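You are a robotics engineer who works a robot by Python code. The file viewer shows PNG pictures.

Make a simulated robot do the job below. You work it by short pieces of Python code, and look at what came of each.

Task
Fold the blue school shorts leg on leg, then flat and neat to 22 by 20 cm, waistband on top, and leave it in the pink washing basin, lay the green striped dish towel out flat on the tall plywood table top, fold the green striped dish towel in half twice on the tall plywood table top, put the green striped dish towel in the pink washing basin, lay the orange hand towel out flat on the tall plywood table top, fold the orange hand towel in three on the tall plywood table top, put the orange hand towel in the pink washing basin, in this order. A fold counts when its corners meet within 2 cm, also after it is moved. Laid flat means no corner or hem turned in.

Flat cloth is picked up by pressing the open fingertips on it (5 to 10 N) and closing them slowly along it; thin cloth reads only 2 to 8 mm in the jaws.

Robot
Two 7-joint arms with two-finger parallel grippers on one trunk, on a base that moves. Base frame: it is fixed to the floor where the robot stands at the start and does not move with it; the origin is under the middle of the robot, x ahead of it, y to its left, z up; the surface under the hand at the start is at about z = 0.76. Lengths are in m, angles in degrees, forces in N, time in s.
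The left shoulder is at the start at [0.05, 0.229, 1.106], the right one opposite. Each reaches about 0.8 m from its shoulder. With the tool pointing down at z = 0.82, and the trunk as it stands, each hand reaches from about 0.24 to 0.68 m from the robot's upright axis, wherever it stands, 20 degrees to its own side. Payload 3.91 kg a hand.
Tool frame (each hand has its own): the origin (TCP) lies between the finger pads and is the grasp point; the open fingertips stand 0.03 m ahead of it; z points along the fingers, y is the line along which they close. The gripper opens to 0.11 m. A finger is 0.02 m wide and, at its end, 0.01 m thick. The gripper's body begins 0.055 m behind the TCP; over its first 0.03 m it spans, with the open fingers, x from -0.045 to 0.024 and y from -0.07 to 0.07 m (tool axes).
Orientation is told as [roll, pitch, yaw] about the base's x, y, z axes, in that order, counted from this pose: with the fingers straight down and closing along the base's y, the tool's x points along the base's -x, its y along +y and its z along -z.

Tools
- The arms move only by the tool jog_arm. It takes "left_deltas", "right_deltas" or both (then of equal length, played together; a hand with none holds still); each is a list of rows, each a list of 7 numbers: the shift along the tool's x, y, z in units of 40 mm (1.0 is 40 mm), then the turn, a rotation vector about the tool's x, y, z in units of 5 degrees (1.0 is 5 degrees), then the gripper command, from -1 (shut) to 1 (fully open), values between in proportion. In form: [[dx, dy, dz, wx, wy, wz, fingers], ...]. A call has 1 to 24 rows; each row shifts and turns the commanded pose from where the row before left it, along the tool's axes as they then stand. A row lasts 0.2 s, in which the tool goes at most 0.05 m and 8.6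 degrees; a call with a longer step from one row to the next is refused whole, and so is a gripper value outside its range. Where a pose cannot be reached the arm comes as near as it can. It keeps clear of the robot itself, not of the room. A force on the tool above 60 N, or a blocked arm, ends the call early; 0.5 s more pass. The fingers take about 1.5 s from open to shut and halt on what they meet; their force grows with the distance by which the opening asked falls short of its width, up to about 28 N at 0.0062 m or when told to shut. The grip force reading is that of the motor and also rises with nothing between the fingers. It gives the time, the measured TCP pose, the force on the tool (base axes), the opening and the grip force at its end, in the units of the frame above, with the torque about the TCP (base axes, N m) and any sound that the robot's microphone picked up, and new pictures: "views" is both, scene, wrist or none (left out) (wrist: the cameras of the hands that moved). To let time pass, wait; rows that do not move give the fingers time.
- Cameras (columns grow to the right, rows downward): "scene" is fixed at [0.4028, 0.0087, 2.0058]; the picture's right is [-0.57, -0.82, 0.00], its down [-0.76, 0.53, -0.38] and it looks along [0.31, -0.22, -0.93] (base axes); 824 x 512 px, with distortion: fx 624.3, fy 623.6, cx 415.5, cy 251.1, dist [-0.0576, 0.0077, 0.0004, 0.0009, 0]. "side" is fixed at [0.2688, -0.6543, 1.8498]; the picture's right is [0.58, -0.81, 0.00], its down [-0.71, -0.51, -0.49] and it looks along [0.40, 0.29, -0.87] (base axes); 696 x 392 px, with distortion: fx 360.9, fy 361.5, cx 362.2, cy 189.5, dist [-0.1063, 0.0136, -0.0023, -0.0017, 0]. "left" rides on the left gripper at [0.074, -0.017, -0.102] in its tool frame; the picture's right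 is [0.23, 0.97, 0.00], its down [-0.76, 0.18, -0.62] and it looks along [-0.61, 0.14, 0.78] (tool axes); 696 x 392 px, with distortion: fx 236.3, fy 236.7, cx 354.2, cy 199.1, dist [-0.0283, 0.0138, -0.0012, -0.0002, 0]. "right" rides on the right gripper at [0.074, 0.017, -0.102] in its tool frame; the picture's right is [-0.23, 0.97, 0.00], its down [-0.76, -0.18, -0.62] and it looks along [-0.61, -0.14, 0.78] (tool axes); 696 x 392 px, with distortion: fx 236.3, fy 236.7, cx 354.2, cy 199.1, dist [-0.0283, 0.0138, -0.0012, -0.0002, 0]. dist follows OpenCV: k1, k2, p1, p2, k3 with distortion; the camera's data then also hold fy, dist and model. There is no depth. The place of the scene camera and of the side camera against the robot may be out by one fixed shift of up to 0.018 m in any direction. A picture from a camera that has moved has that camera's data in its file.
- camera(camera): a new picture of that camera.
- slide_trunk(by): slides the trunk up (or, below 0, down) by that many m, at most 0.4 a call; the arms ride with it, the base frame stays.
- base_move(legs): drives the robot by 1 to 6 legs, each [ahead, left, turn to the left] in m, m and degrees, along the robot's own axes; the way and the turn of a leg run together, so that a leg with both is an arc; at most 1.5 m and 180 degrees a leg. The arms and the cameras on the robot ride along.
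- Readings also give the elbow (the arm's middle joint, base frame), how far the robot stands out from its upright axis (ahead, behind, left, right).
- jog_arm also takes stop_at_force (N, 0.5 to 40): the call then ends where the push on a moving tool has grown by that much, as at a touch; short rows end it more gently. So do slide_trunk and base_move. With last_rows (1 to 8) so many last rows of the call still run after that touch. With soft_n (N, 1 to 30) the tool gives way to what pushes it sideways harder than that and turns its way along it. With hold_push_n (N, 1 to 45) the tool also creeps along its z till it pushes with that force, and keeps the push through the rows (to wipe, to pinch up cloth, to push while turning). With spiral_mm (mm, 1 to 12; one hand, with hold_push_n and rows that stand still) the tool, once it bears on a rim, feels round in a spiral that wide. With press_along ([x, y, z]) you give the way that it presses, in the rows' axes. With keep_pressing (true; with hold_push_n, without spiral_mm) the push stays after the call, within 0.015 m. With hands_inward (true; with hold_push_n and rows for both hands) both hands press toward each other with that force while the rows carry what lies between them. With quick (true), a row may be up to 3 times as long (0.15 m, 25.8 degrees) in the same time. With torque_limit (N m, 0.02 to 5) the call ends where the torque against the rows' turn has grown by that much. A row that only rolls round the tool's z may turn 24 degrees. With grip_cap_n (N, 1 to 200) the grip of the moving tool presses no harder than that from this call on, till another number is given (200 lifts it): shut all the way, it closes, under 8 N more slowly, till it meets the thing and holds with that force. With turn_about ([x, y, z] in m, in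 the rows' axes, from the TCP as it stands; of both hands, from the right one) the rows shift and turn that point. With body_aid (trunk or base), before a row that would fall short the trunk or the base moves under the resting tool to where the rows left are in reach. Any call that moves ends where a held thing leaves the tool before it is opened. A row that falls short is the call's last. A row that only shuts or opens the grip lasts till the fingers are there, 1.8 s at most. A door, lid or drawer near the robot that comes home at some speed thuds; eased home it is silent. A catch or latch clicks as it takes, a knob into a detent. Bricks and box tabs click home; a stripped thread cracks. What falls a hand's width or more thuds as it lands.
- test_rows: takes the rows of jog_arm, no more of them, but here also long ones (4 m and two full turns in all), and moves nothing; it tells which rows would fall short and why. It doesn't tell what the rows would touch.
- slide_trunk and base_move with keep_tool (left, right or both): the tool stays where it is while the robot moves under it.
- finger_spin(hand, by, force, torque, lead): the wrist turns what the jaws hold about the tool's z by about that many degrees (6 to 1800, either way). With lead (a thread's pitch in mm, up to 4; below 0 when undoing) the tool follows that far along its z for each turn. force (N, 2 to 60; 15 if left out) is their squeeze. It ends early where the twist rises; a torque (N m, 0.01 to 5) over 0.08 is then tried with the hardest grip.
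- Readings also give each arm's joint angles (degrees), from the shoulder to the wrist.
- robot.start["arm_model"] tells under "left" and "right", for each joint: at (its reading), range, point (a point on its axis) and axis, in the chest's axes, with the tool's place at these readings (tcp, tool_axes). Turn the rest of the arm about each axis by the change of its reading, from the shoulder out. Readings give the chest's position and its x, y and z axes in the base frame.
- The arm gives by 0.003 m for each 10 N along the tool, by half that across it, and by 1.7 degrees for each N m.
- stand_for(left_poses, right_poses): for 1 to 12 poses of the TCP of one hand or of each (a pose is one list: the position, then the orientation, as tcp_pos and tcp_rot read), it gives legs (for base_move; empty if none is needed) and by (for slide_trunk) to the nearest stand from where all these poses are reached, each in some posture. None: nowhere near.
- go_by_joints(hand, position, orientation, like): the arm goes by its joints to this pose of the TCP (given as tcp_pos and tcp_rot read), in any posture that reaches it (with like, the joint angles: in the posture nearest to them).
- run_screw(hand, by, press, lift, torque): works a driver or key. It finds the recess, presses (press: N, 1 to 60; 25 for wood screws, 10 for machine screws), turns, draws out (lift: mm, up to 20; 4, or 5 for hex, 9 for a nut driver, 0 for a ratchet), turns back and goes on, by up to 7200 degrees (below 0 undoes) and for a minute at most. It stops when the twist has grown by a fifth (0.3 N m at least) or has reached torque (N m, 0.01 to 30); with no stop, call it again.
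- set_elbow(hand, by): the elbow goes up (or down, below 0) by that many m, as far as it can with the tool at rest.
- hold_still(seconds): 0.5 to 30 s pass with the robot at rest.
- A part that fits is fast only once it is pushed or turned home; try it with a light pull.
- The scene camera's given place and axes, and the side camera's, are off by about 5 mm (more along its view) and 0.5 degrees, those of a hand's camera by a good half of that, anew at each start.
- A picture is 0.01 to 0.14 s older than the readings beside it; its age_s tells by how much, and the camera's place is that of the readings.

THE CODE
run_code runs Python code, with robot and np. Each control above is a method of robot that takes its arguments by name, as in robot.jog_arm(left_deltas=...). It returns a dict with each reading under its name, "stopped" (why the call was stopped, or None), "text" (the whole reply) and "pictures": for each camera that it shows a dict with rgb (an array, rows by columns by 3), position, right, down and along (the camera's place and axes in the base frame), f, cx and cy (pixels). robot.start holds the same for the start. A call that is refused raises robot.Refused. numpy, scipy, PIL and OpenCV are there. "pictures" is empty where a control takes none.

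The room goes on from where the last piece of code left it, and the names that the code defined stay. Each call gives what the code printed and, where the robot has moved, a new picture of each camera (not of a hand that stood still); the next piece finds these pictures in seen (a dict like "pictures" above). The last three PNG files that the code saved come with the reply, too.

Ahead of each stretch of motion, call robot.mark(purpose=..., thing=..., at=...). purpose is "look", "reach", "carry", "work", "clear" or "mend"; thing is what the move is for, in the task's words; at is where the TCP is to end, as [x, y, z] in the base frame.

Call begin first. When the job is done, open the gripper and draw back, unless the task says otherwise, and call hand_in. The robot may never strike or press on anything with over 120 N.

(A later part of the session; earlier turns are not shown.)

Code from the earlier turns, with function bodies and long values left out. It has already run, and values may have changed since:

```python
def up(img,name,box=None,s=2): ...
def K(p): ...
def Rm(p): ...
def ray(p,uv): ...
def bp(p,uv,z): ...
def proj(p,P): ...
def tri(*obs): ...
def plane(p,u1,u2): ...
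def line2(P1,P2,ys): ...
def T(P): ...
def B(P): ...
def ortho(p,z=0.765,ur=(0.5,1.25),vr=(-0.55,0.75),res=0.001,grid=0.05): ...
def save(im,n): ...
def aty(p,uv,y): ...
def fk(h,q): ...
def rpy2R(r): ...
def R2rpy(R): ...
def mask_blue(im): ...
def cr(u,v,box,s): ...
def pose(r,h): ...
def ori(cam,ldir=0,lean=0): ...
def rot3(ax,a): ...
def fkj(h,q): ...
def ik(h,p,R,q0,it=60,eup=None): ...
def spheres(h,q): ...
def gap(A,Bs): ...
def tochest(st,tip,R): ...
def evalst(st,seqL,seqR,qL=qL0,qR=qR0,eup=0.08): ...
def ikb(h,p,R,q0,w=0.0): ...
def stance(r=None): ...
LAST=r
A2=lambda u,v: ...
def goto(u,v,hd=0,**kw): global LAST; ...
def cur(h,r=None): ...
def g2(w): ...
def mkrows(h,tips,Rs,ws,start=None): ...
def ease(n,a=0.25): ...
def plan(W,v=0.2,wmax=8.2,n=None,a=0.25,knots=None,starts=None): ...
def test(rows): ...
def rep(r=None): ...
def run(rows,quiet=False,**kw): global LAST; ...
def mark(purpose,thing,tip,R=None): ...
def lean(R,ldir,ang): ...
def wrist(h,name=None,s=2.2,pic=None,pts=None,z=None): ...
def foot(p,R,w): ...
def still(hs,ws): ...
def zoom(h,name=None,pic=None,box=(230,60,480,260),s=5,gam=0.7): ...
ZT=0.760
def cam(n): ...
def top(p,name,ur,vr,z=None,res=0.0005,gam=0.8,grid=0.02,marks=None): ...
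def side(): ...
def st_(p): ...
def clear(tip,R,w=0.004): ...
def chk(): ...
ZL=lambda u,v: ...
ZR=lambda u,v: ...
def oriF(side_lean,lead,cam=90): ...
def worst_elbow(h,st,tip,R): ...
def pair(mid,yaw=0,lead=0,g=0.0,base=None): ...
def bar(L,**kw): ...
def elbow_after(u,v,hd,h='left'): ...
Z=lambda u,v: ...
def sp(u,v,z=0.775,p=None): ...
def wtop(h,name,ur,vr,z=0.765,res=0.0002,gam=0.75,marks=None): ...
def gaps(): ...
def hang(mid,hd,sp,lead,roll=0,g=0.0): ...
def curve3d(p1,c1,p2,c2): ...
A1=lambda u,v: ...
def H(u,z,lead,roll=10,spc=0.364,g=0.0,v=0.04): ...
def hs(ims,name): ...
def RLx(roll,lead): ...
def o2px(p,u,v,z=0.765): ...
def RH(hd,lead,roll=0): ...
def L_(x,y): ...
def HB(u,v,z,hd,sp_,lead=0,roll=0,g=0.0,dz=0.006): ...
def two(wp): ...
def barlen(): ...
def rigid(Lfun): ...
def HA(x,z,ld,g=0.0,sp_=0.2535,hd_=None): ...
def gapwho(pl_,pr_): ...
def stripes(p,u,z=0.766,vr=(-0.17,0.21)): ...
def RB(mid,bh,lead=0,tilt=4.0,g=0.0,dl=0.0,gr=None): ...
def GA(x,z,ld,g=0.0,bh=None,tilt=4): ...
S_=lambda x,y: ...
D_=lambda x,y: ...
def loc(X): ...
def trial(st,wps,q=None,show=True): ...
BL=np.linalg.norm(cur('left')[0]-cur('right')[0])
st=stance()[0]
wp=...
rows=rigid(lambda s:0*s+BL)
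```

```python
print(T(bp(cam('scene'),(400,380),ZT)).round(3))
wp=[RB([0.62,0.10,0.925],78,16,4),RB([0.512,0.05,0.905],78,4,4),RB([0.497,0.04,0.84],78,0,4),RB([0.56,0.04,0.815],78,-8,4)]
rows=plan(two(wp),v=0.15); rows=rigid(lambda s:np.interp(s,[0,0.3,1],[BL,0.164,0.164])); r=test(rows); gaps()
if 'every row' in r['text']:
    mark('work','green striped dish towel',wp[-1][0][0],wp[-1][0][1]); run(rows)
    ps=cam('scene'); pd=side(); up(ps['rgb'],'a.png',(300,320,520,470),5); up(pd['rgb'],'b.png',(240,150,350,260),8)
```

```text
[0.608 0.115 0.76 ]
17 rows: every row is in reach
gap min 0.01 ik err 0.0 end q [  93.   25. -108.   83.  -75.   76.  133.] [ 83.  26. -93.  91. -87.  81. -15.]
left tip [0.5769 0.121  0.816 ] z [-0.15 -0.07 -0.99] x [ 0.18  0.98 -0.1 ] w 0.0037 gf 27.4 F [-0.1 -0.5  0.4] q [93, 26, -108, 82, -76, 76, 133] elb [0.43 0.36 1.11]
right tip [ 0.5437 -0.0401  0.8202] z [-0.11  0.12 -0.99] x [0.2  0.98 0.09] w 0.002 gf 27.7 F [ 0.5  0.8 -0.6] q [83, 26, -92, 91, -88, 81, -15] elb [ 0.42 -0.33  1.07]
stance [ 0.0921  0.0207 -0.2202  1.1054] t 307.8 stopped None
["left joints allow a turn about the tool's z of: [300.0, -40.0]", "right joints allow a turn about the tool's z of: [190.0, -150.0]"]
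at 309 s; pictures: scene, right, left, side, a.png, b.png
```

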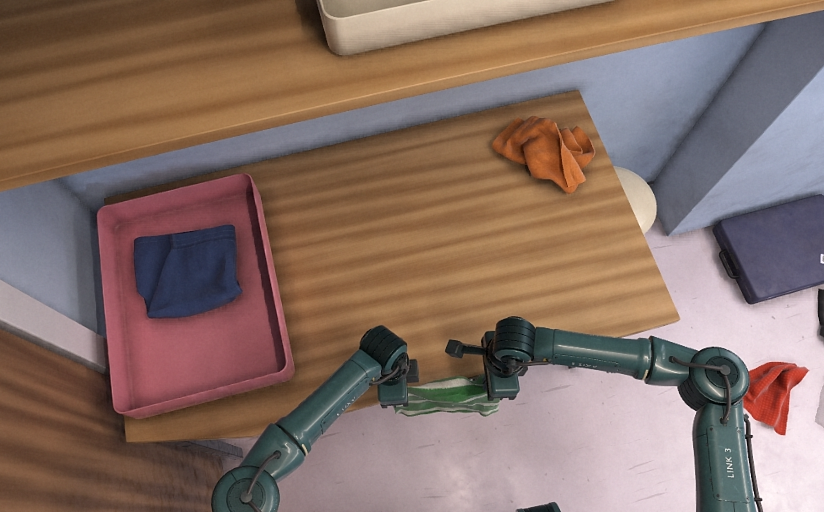

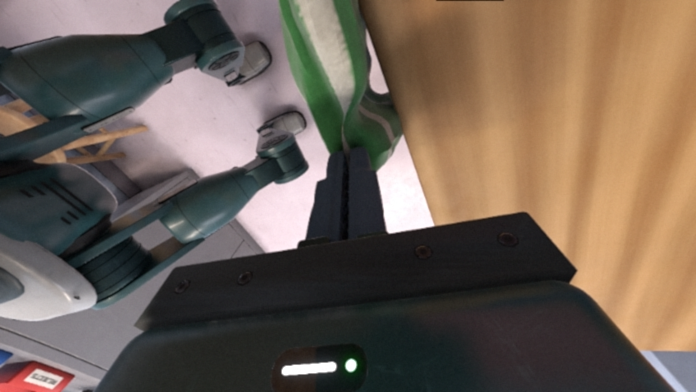

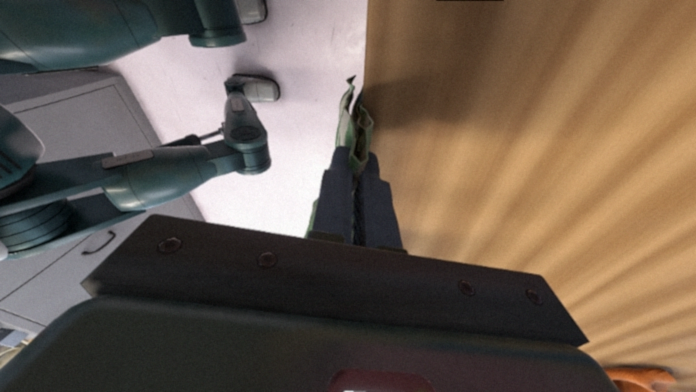

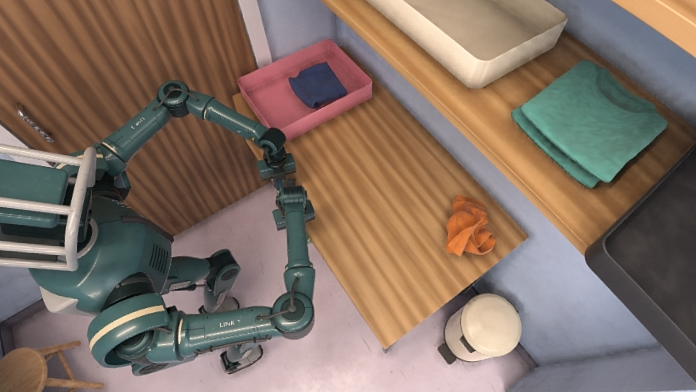

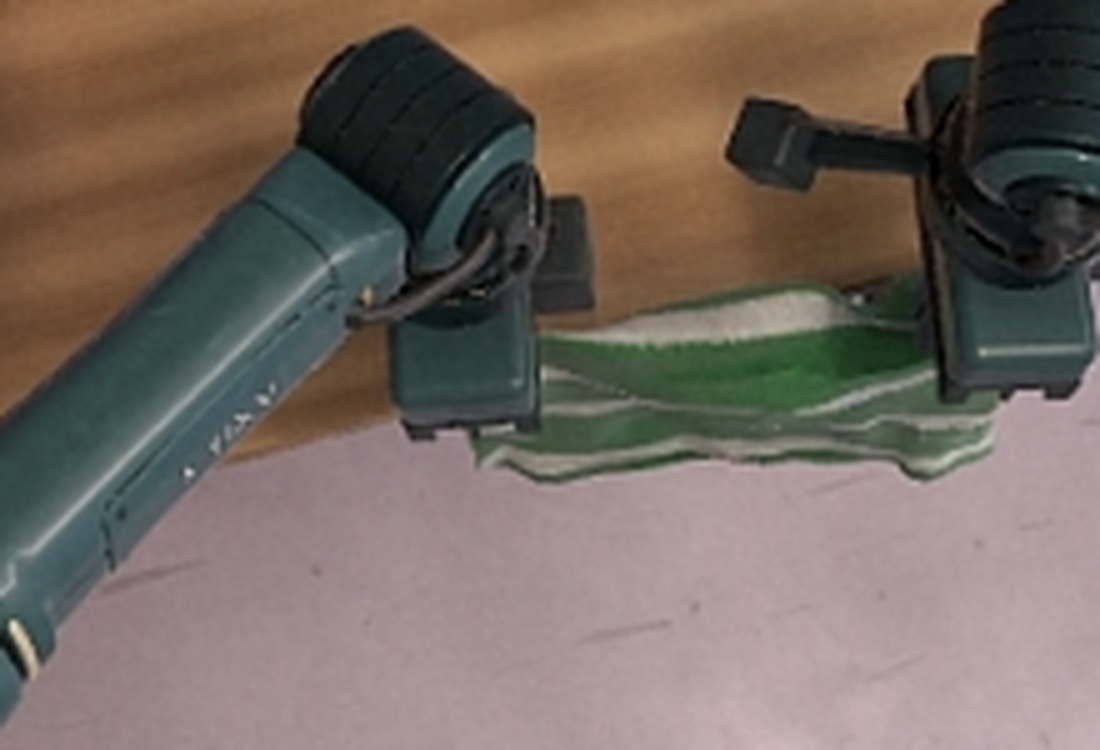

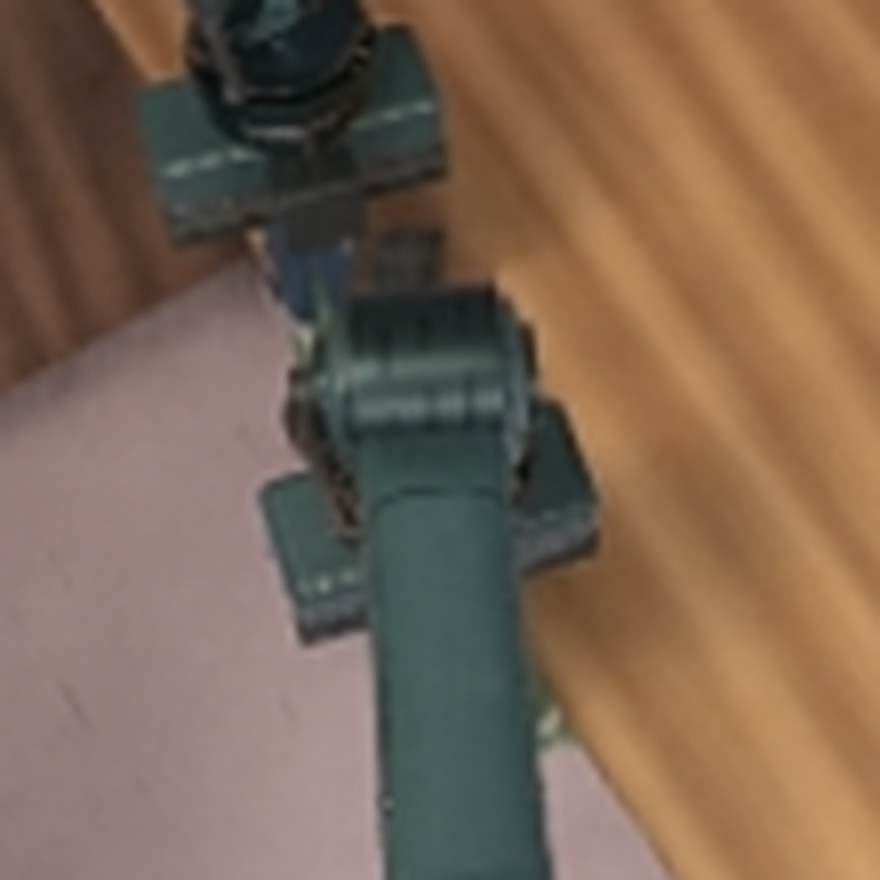

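```python
mark('work','green striped dish towel',[0.86,0.121,0.816],cur('left')[1])
goto(0.375,0.02,0); rep()
ps=cam('scene'); pd=side()
a=top(ps,None,(0.66,0.94),(-0.13,0.21),res=0.00045); b=top(pd,None,(0.66,0.94),(-0.13,0.21),res=0.00045); hs([a,b],'a.png')
pl=zoom('left',name='b.png',box=(140,20,420,240),s=4,gam=0.6); pr=zoom('right',name='c.png',box=(130,0,430,260),s=3.6,gam=0.6)
```

```text
base [ 0.283 -0.   ] 0.2 -> [ 0.3734  0.0203 -0.0136  1.1056] None
left tip [0.8571 0.1214 0.8159] z [-0.15 -0.07 -0.99] x [ 0.18  0.98 -0.1 ] w 0.0037 gf 27.5 F [-0.2  0.   0.1] q [93, 25, -108, 82, -75, 76, 133] elb [0.71 0.36 1.11]
right tip [ 0.8251 -0.0394  0.82  ] z [-0.12  0.12 -0.99] x [0.2  0.98 0.09] w 0.002 gf 27.9 F [ 0.4  0.4 -0.7] q [83, 26, -92, 91, -88, 81, -15] elb [ 0.71 -0.33  1.07]
stance [ 0.3734  0.0203 -0.0136  1.1056] t 311.1 stopped None
at 311 s; pictures: scene, right, left, side, a.png, b.png, c.png
```

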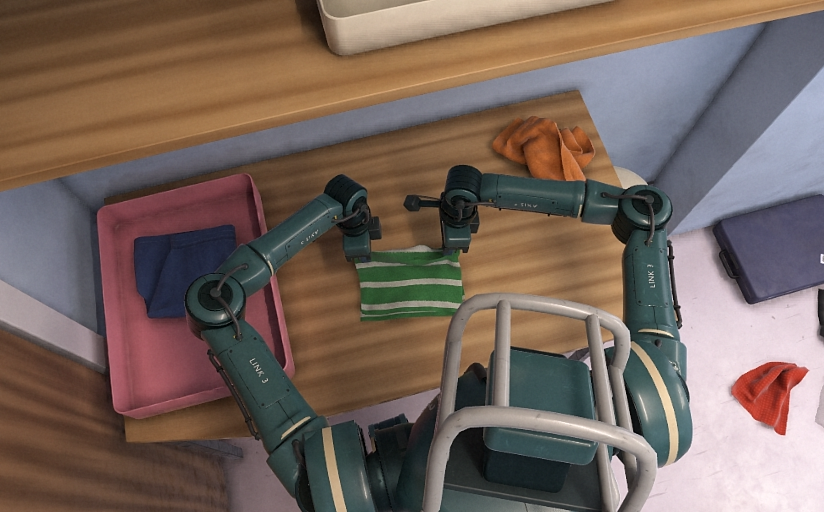

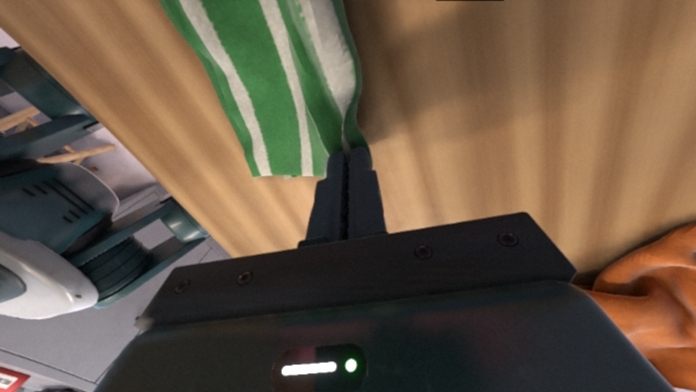

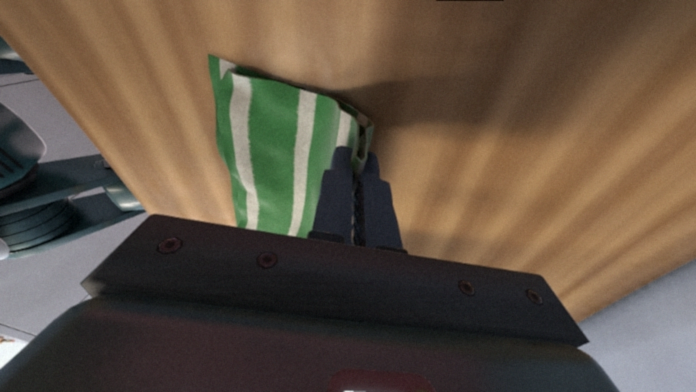

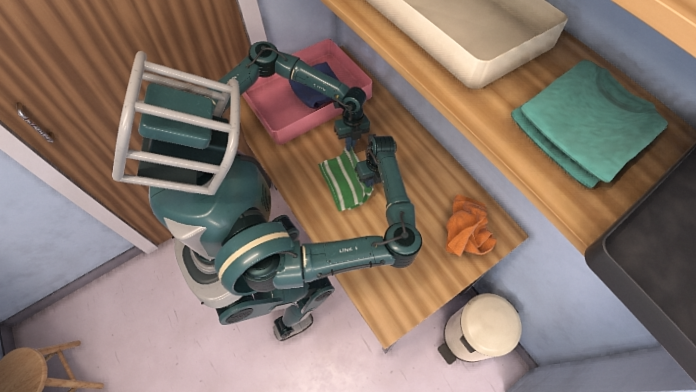

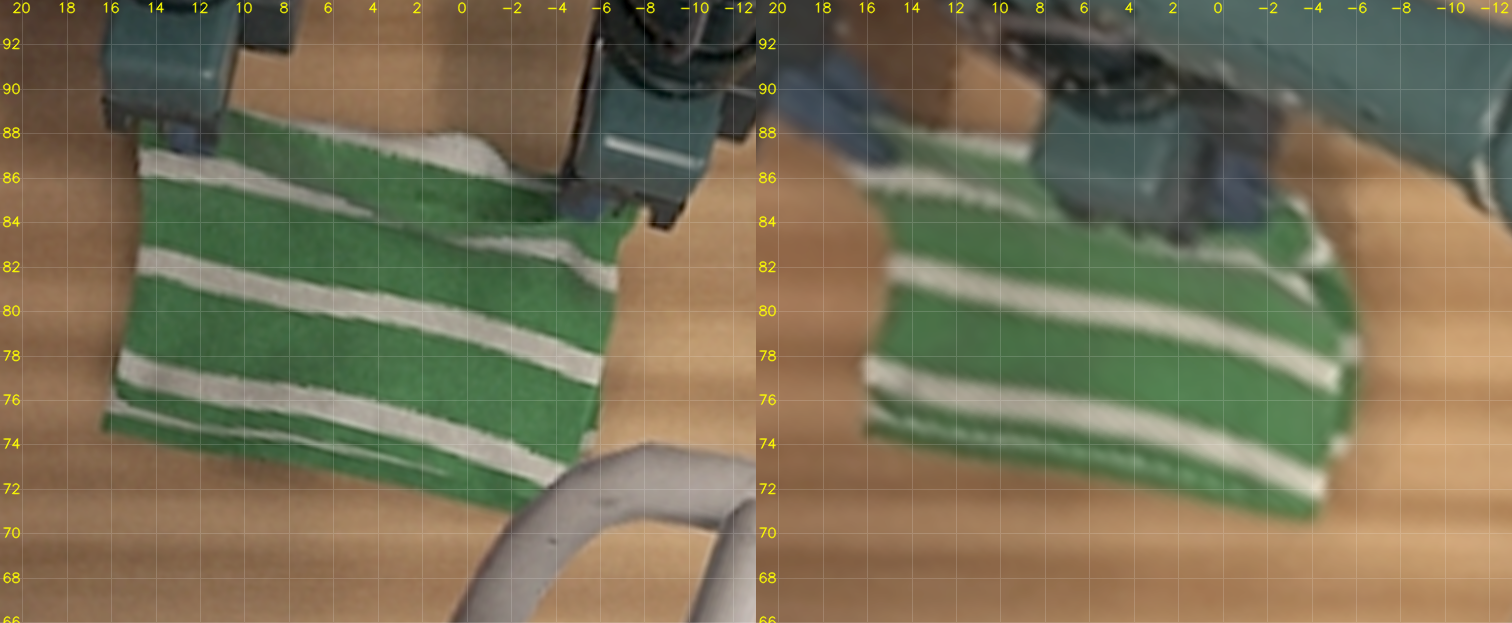

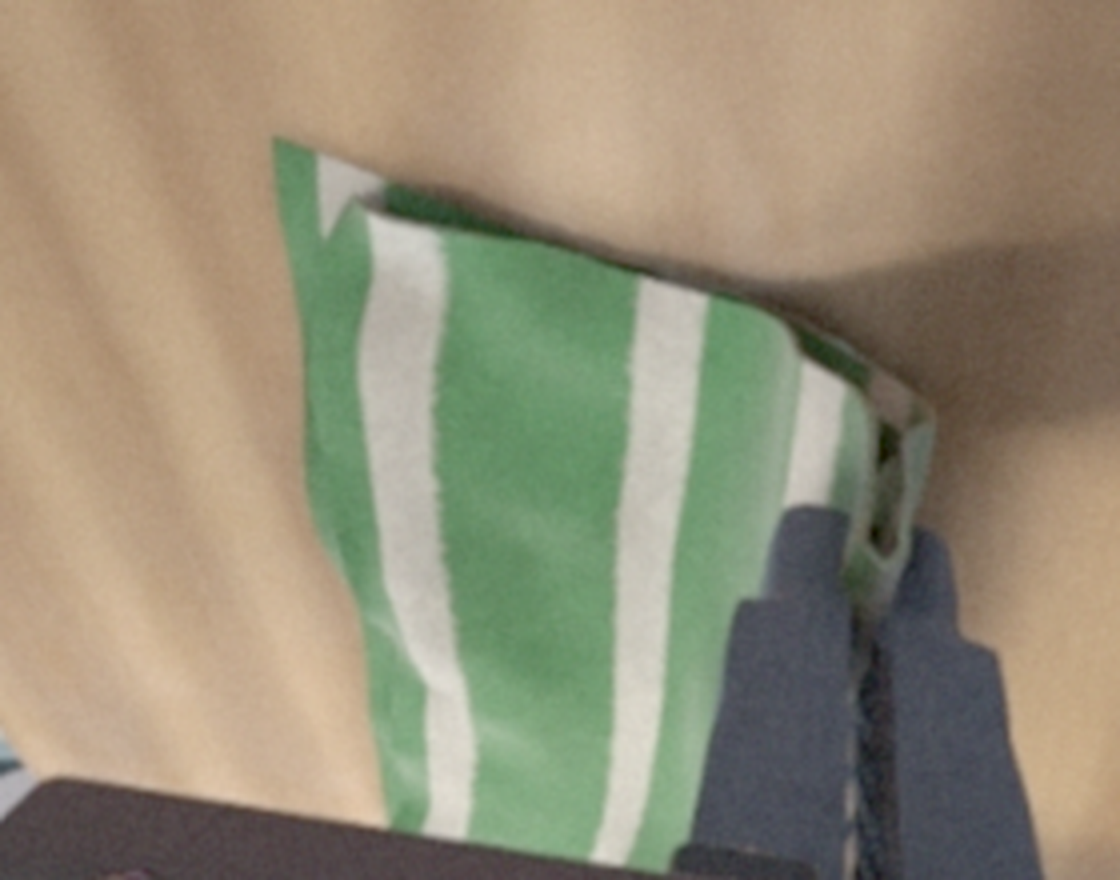

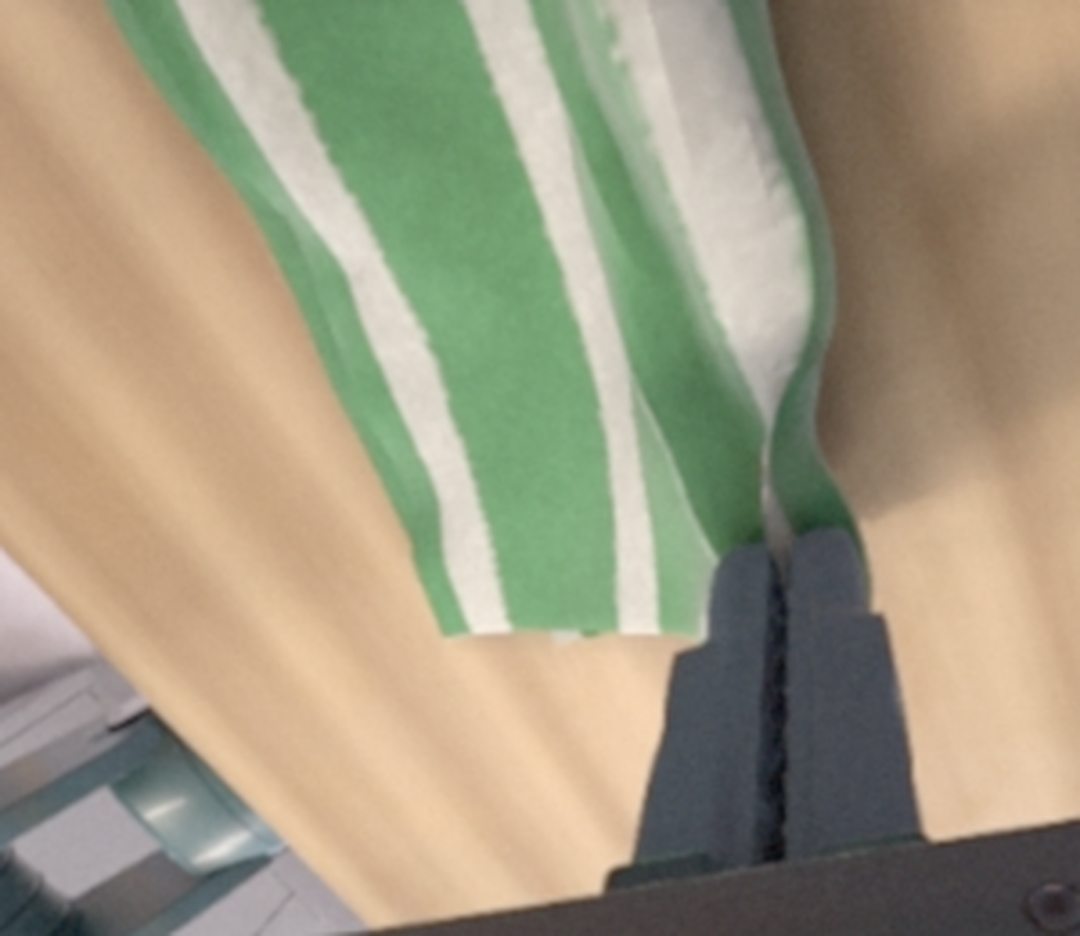

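```python
tl,_=cur('left'); tr_,_=cur('right'); Mn=(tl+tr_)/2; dv=np.array([np.cos(np.radians(-9)),np.sin(np.radians(-9))])
def GF(x,z,ld,g=0.0,tilt=4): p=Mn[:2]+dv*x; return RB([p[0],p[1],z],78.5,ld,tilt,g)
wp=[GF(0.02,0.797,-17,tilt=3),GF(0.036,0.780,-25,tilt=2),GF(0.045,0.772,-27,tilt=2)]
rel=[GF(0.049,0.774,-25,0.018,2),GF(0.068,0.772,-17,0.022,2),GF(0.072,0.80,-8,0.03,2),GF(0.06,0.83,-2,0.04,2)]
rows=plan(two(wp+rel),v=0.1); r=test(rows); gaps(); chk()
if 'every row' in r['text']:
    rows=plan(two(wp),v=0.07); rows=rigid(lambda s:0*s+0.164)
    mark('work','green striped dish towel',wp[-1][0][0],wp[-1][0][1]); run(rows)
    ps=cam('scene'); pd=side()
    a=top(ps,None,(0.68,0.96),(-0.13,0.21),res=0.00045); b=top(pd,None,(0.68,0.96),(-0.13,0.21),res=0.00045); hs([a,b],'a.png')
    pl=cam('left'); pr=cam('right')
    top(pl,'b.png',(0.73,0.93),(0.06,0.19),z=0.768,res=0.00022,grid=0.01); top(pr,'c.png',(0.69,0.92),(-0.09,0.04),z=0.764,res=0.00025,grid=0.01)
```

```text
10 rows: every row is in reach
gap min 0.013 ik err 0.0 end q [  94.   20. -106.   71.  -78.   76.  128.] [ 84.  25. -91.  83. -91.  80. -22.]
left body over table 0.066 to basin 0.114 top 1.097
right body over table 0.059 to basin 0.29 top 1.096
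left tip [0.9005 0.1148 0.7766] z [-0.45  0.03 -0.89] x [ 0.16  0.99 -0.05] w 0.0037 gf 27.9 F [ 0.4 -1.1  1.7] q [81, -3, -109, 22, -67, 99, 105] elb [0.73 0.21 1.05]
right tip [ 0.8701 -0.0464  0.7748] z [-0.42  0.21 -0.88] x [0.24 0.96 0.12] w 0.002 gf 27.8 F [ 0.2  0.8 -1.6] q [76, 13, -89, 51, -74, 91, -42] elb [ 0.72 -0.26  1.03]
stance [ 0.3737  0.0204 -0.0136  1.1056] t 313.5 stopped None
["left joints allow a turn about the tool's z of: [270.0, -70.0]", "right joints allow a turn about the tool's z of: [220.0, -130.0]"]
at 314 s; pictures: scene, right, left, side, a.png, b.png, c.png
```

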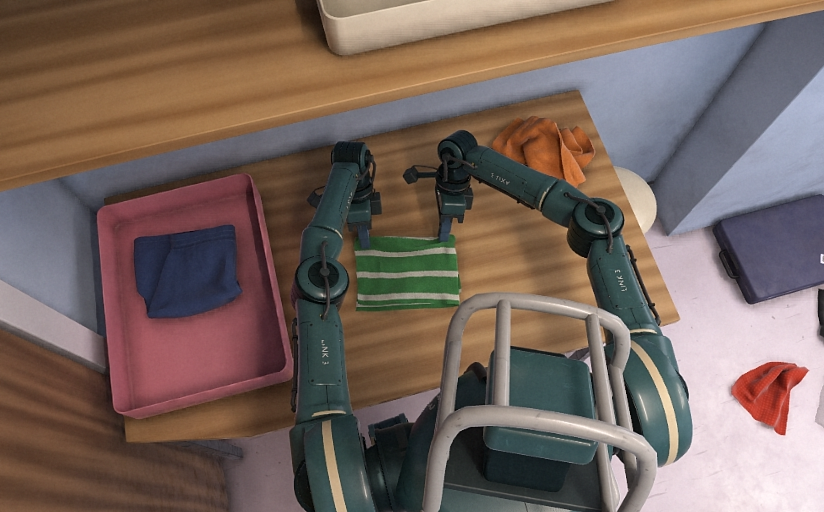

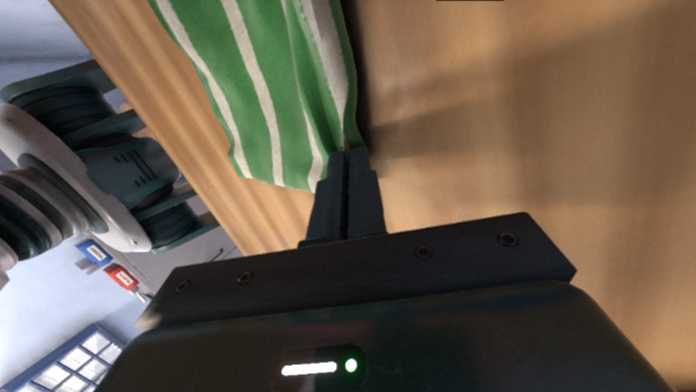

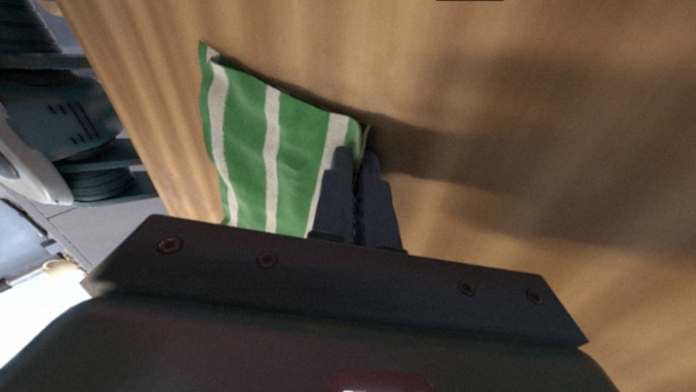

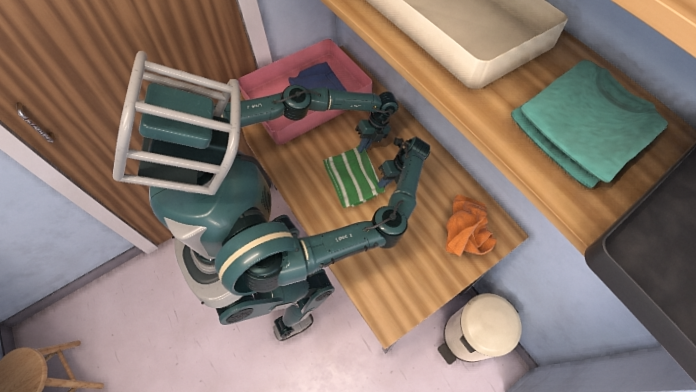

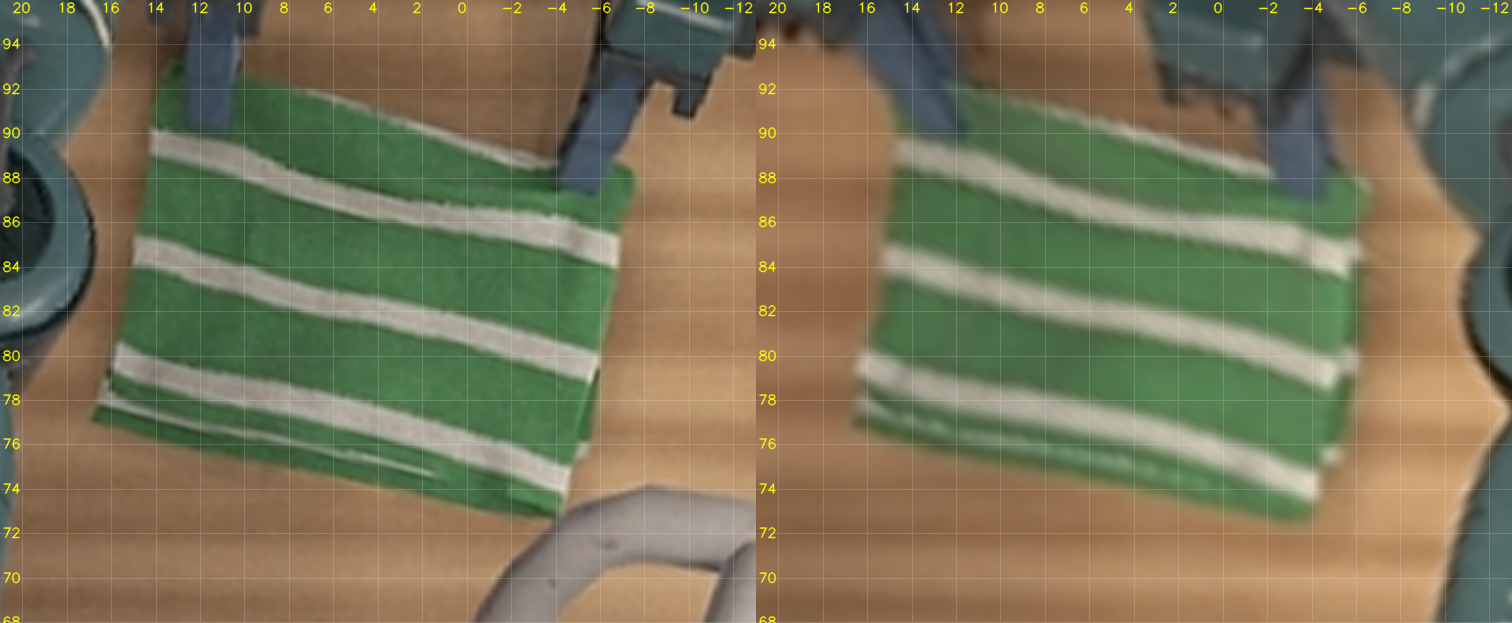

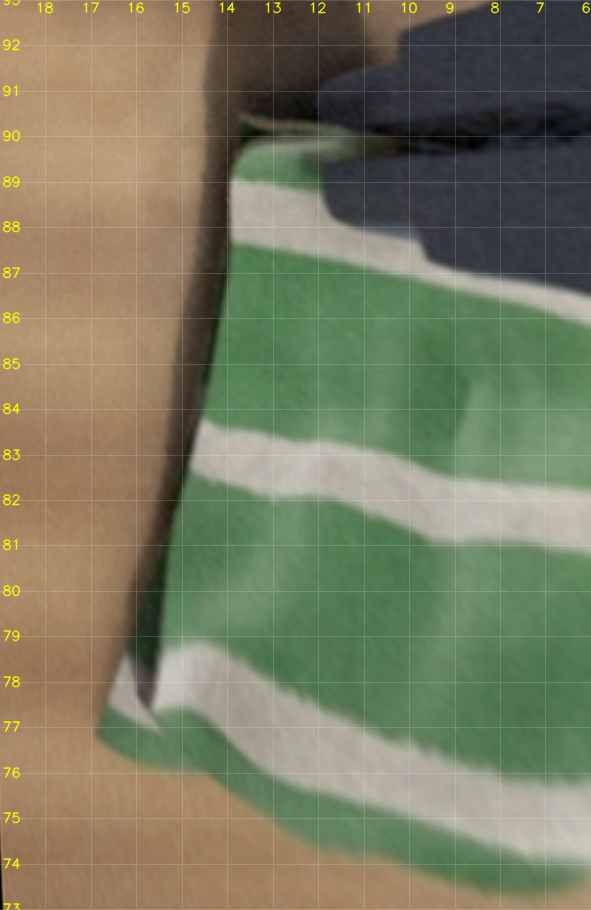

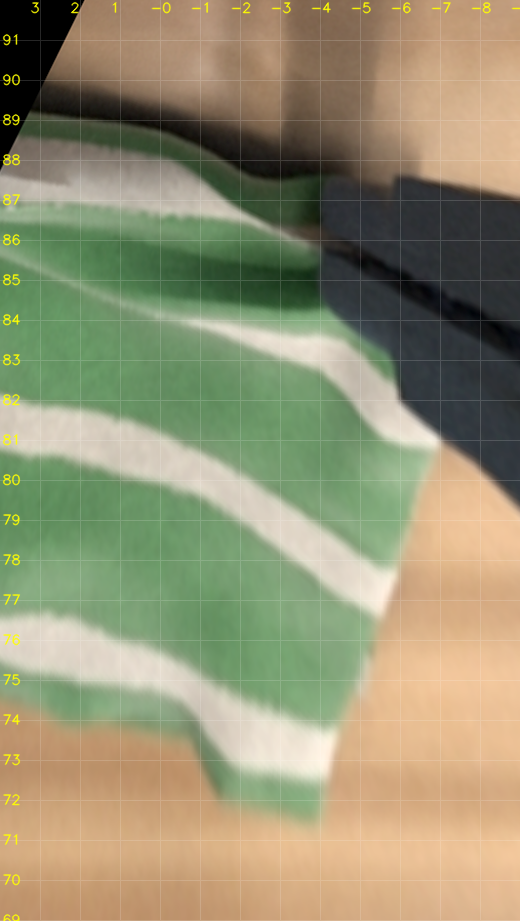

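```python
top(ps,'a.png',(0.60,1.12),(0.28,0.68),z=0.77,res=0.0006)
def HM(u,v,z,bh,sp_,lead=0,camL='out',rl=0,rr=5,g=0.0):
    l=np.array([np.cos(np.radians(bh)),np.sin(np.radians(bh)),0]); m=np.array([u,v,z])
    RL=lean(lean(ori(bh if camL=='out' else bh+180),bh,rl),bh+90,lead); RR=lean(lean(ori(bh),bh+180,rr),bh+90,lead)
    return (m+l*sp_/2+[0,0,0.0035],RL,g),(m-l*sp_/2-[0,0,0.0035],RR,g)
qin=(np.array([90,20,-100,85,-80,75,-30.]),np.array(LAST['right_joint angles']))
for st in [(0.33,0.14,28),(0.32,0.18,24),(0.34,0.20,18)]:
  for c in ('out','in'):
    print(st,c); rl=0 if c=='out' else 4
    trial(st,[HM(u,0.48,z,90,0.165,ld,c,rl,9) for u,z,ld in [(0.60,0.915,0),(0.73,0.82,0),(0.825,0.79,-5)]],q=None if c=='out' else qin)
```

```text
(0.33, 0.14, 28) out
[0.6  0.48 0.92] err 0.0 0.0 [101  55 -97 109 -84  90 115] [ 89   4 -84 101 -96  88  35] gap 0.009 elb v max 0.67
[0.73 0.48 0.82] err 0.0 0.0 [  89   32 -100   75  -88   80  106] [  80   12  -90   85 -101   78   12] gap 0.009 elb v max 0.62
[0.82 0.48 0.79] err 0.004 0.0 [ 82  -5 -95   8 -88  85  75] [ 77   9 -87  59 -95  77 -13] gap 0.007 elb v max nan
(0.33, 0.14, 28) in
[0.6  0.48 0.92] err 0.0 0.0 [100  56 -97 107 -80  89 -68] [ 89   4 -84 101 -96  88  35] gap -0.015 elb v max 0.67
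[0.73 0.48 0.82] err 0.0 0.0 [ 89  32 -99  73 -84  79 -78] [  80   12  -90   85 -101   78   12] gap -0.015 elb v max 0.63
[0.82 0.48 0.79] err 0.008 0.0 [  82   -4  -94    8  -85   86 -106] [ 77   9 -87  59 -95  77 -13] gap -0.017 elb v max nan
(0.32, 0.18, 24) out
[0.6  0.48 0.92] err 0.0 0.0 [101  57 -96 115 -84  90 123] [ 88   6 -84 106 -95  89  33] gap 0.009 elb v max 0.71
[0.73 0.48 0.82] err 0.0 0.0 [  89   34 -100   82  -89   80  114] [  80   14  -90   88 -101   79    9] gap 0.009 elb v max 0.66
[0.82 0.48 0.79] err 0.0 0.0 [ 83   6 -98  31 -86  85  91] [ 77  10 -87  61 -95  77 -16] gap 0.009 elb v max 0.55
(0.32, 0.18, 24) in
[0.6  0.48 0.92] err 0.0 0.0 [101  58 -97 113 -80  88 -60] [ 88   6 -84 106 -95  89  33] gap -0.015 elb v max 0.71
[0.73 0.48 0.82] err 0.0 0.0 [  89   35 -100   81  -85   78  -69] [  80   14  -90   88 -101   79    9] gap -0.015 elb v max 0.67
[0.82 0.48 0.79] err 0.0 0.0 [ 83   5 -98  27 -82  85 -93] [ 77  10 -87  61 -95  77 -16] gap -0.015 elb v max 0.54
(0.34, 0.2, 18) out
[0.6  0.48 0.92] err 0.0 0.0 [100  68 -94 126 -84  92 130] [ 88   2 -84 108 -95  89  34] gap 0.009 elb v max 0.74
[0.73 0.48 0.82] err 0.0 0.0 [ 89  46 -99  96 -92  80 122] [  80    9  -91   90 -101   79    9] gap 0.009 elb v max 0.7
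[0.82 0.48 0.79] err 0.0 0.0 [ 84  25 -98  59 -88  83 106] [ 77   6 -87  63 -95  78 -15] gap 0.009 elb v max 0.63
(0.34, 0.2, 18) in
[0.6  0.48 0.92] err 0.0 0.0 [101  70 -95 124 -81  89 -53] [ 88   2 -84 108 -95  89  34] gap -0.015 elb v max 0.74
[0.73 0.48 0.82] err 0.0 0.0 [ 89  47 -99  95 -88  78 -61] [  80    9  -91   90 -101   79    9] gap -0.015 elb v max 0.71
[0.82 0.48 0.79] err 0.0 0.0 [ 84  25 -98  57 -84  82 -76] [ 77   6 -87  63 -95  78 -15] gap -0.015 elb v max 0.63
at 314 s; pictures: a.png
```

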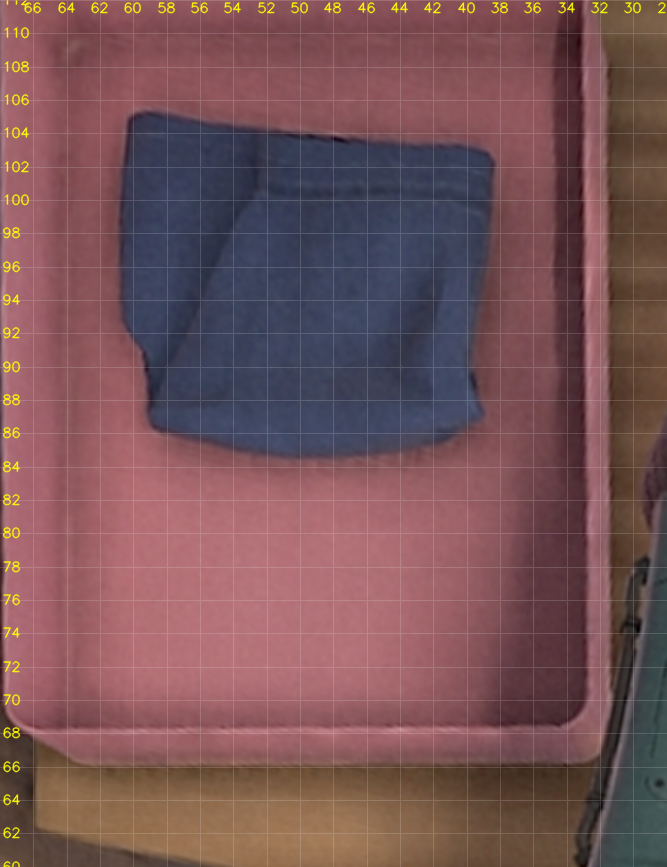

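```python
rel=[GF(0.052,0.773,-25,0.020,2),GF(0.070,0.772,-18,0.034,2),GF(0.082,0.776,-11,0.042,2),GF(0.078,0.80,-4,0.048,2),GF(0.06,0.83,0,0.052,2)]
rows=plan(two(rel),n=12,knots=[0,0.2,0.42,0.6,0.8,1],a=0.12); r=test(rows); gaps(); chk()
if 'every row' in r['text']:
    mark('clear','green striped dish towel',rel[-1][0][0],rel[-1][0][1]); run(rows)
    ps=cam('scene'); pd=side()
    a=top(ps,None,(0.70,0.98),(-0.13,0.21),res=0.00045); b=top(pd,None,(0.70,0.98),(-0.13,0.21),res=0.00045); hs([a,b],'a.png')
    pl=zoom('left',name='b.png',box=(210,20,400,200),s=5.5,gam=0.55); pr=zoom('right',name='c.png',box=(200,0,430,220),s=4.5,gam=0.6)
```

```text
12 rows: every row is in reach
gap min 0.013 ik err 0.0 end q [  95.   21. -109.   74.  -78.   73.  130.] [ 85.  25. -92.  85. -92.  78. -20.]
left body over table 0.061 to basin 0.114 top 1.097
right body over table 0.054 to basin 0.296 top 1.096
left tip [0.9166 0.1119 0.8343] z [-0.01 -0.07 -1.  ] x [ 0.18  0.98 -0.07] w 0.0513 gf 0.0 F [0.1 0.6 0.5] q [95, 20, -109, 74, -77, 73, 130] elb [0.72 0.34 1.13]
right tip [ 0.8843 -0.0493  0.8328] z [ 0.02  0.12 -0.99] x [0.18 0.98 0.12] w 0.0527 gf 0.2 F [0.6 0.  0.1] q [85, 25, -93, 85, -92, 78, -20] elb [ 0.71 -0.32  1.08]
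stance [ 0.3737  0.0203 -0.0136  1.1056] t 316.7 stopped None
["left joints allow a turn about the tool's z of: [300.0, -40.0]", "right joints allow a turn about the tool's z of: [190.0, -150.0]"]
at 317 s; pictures: scene, right, left, side, a.png, b.png, c.png
```

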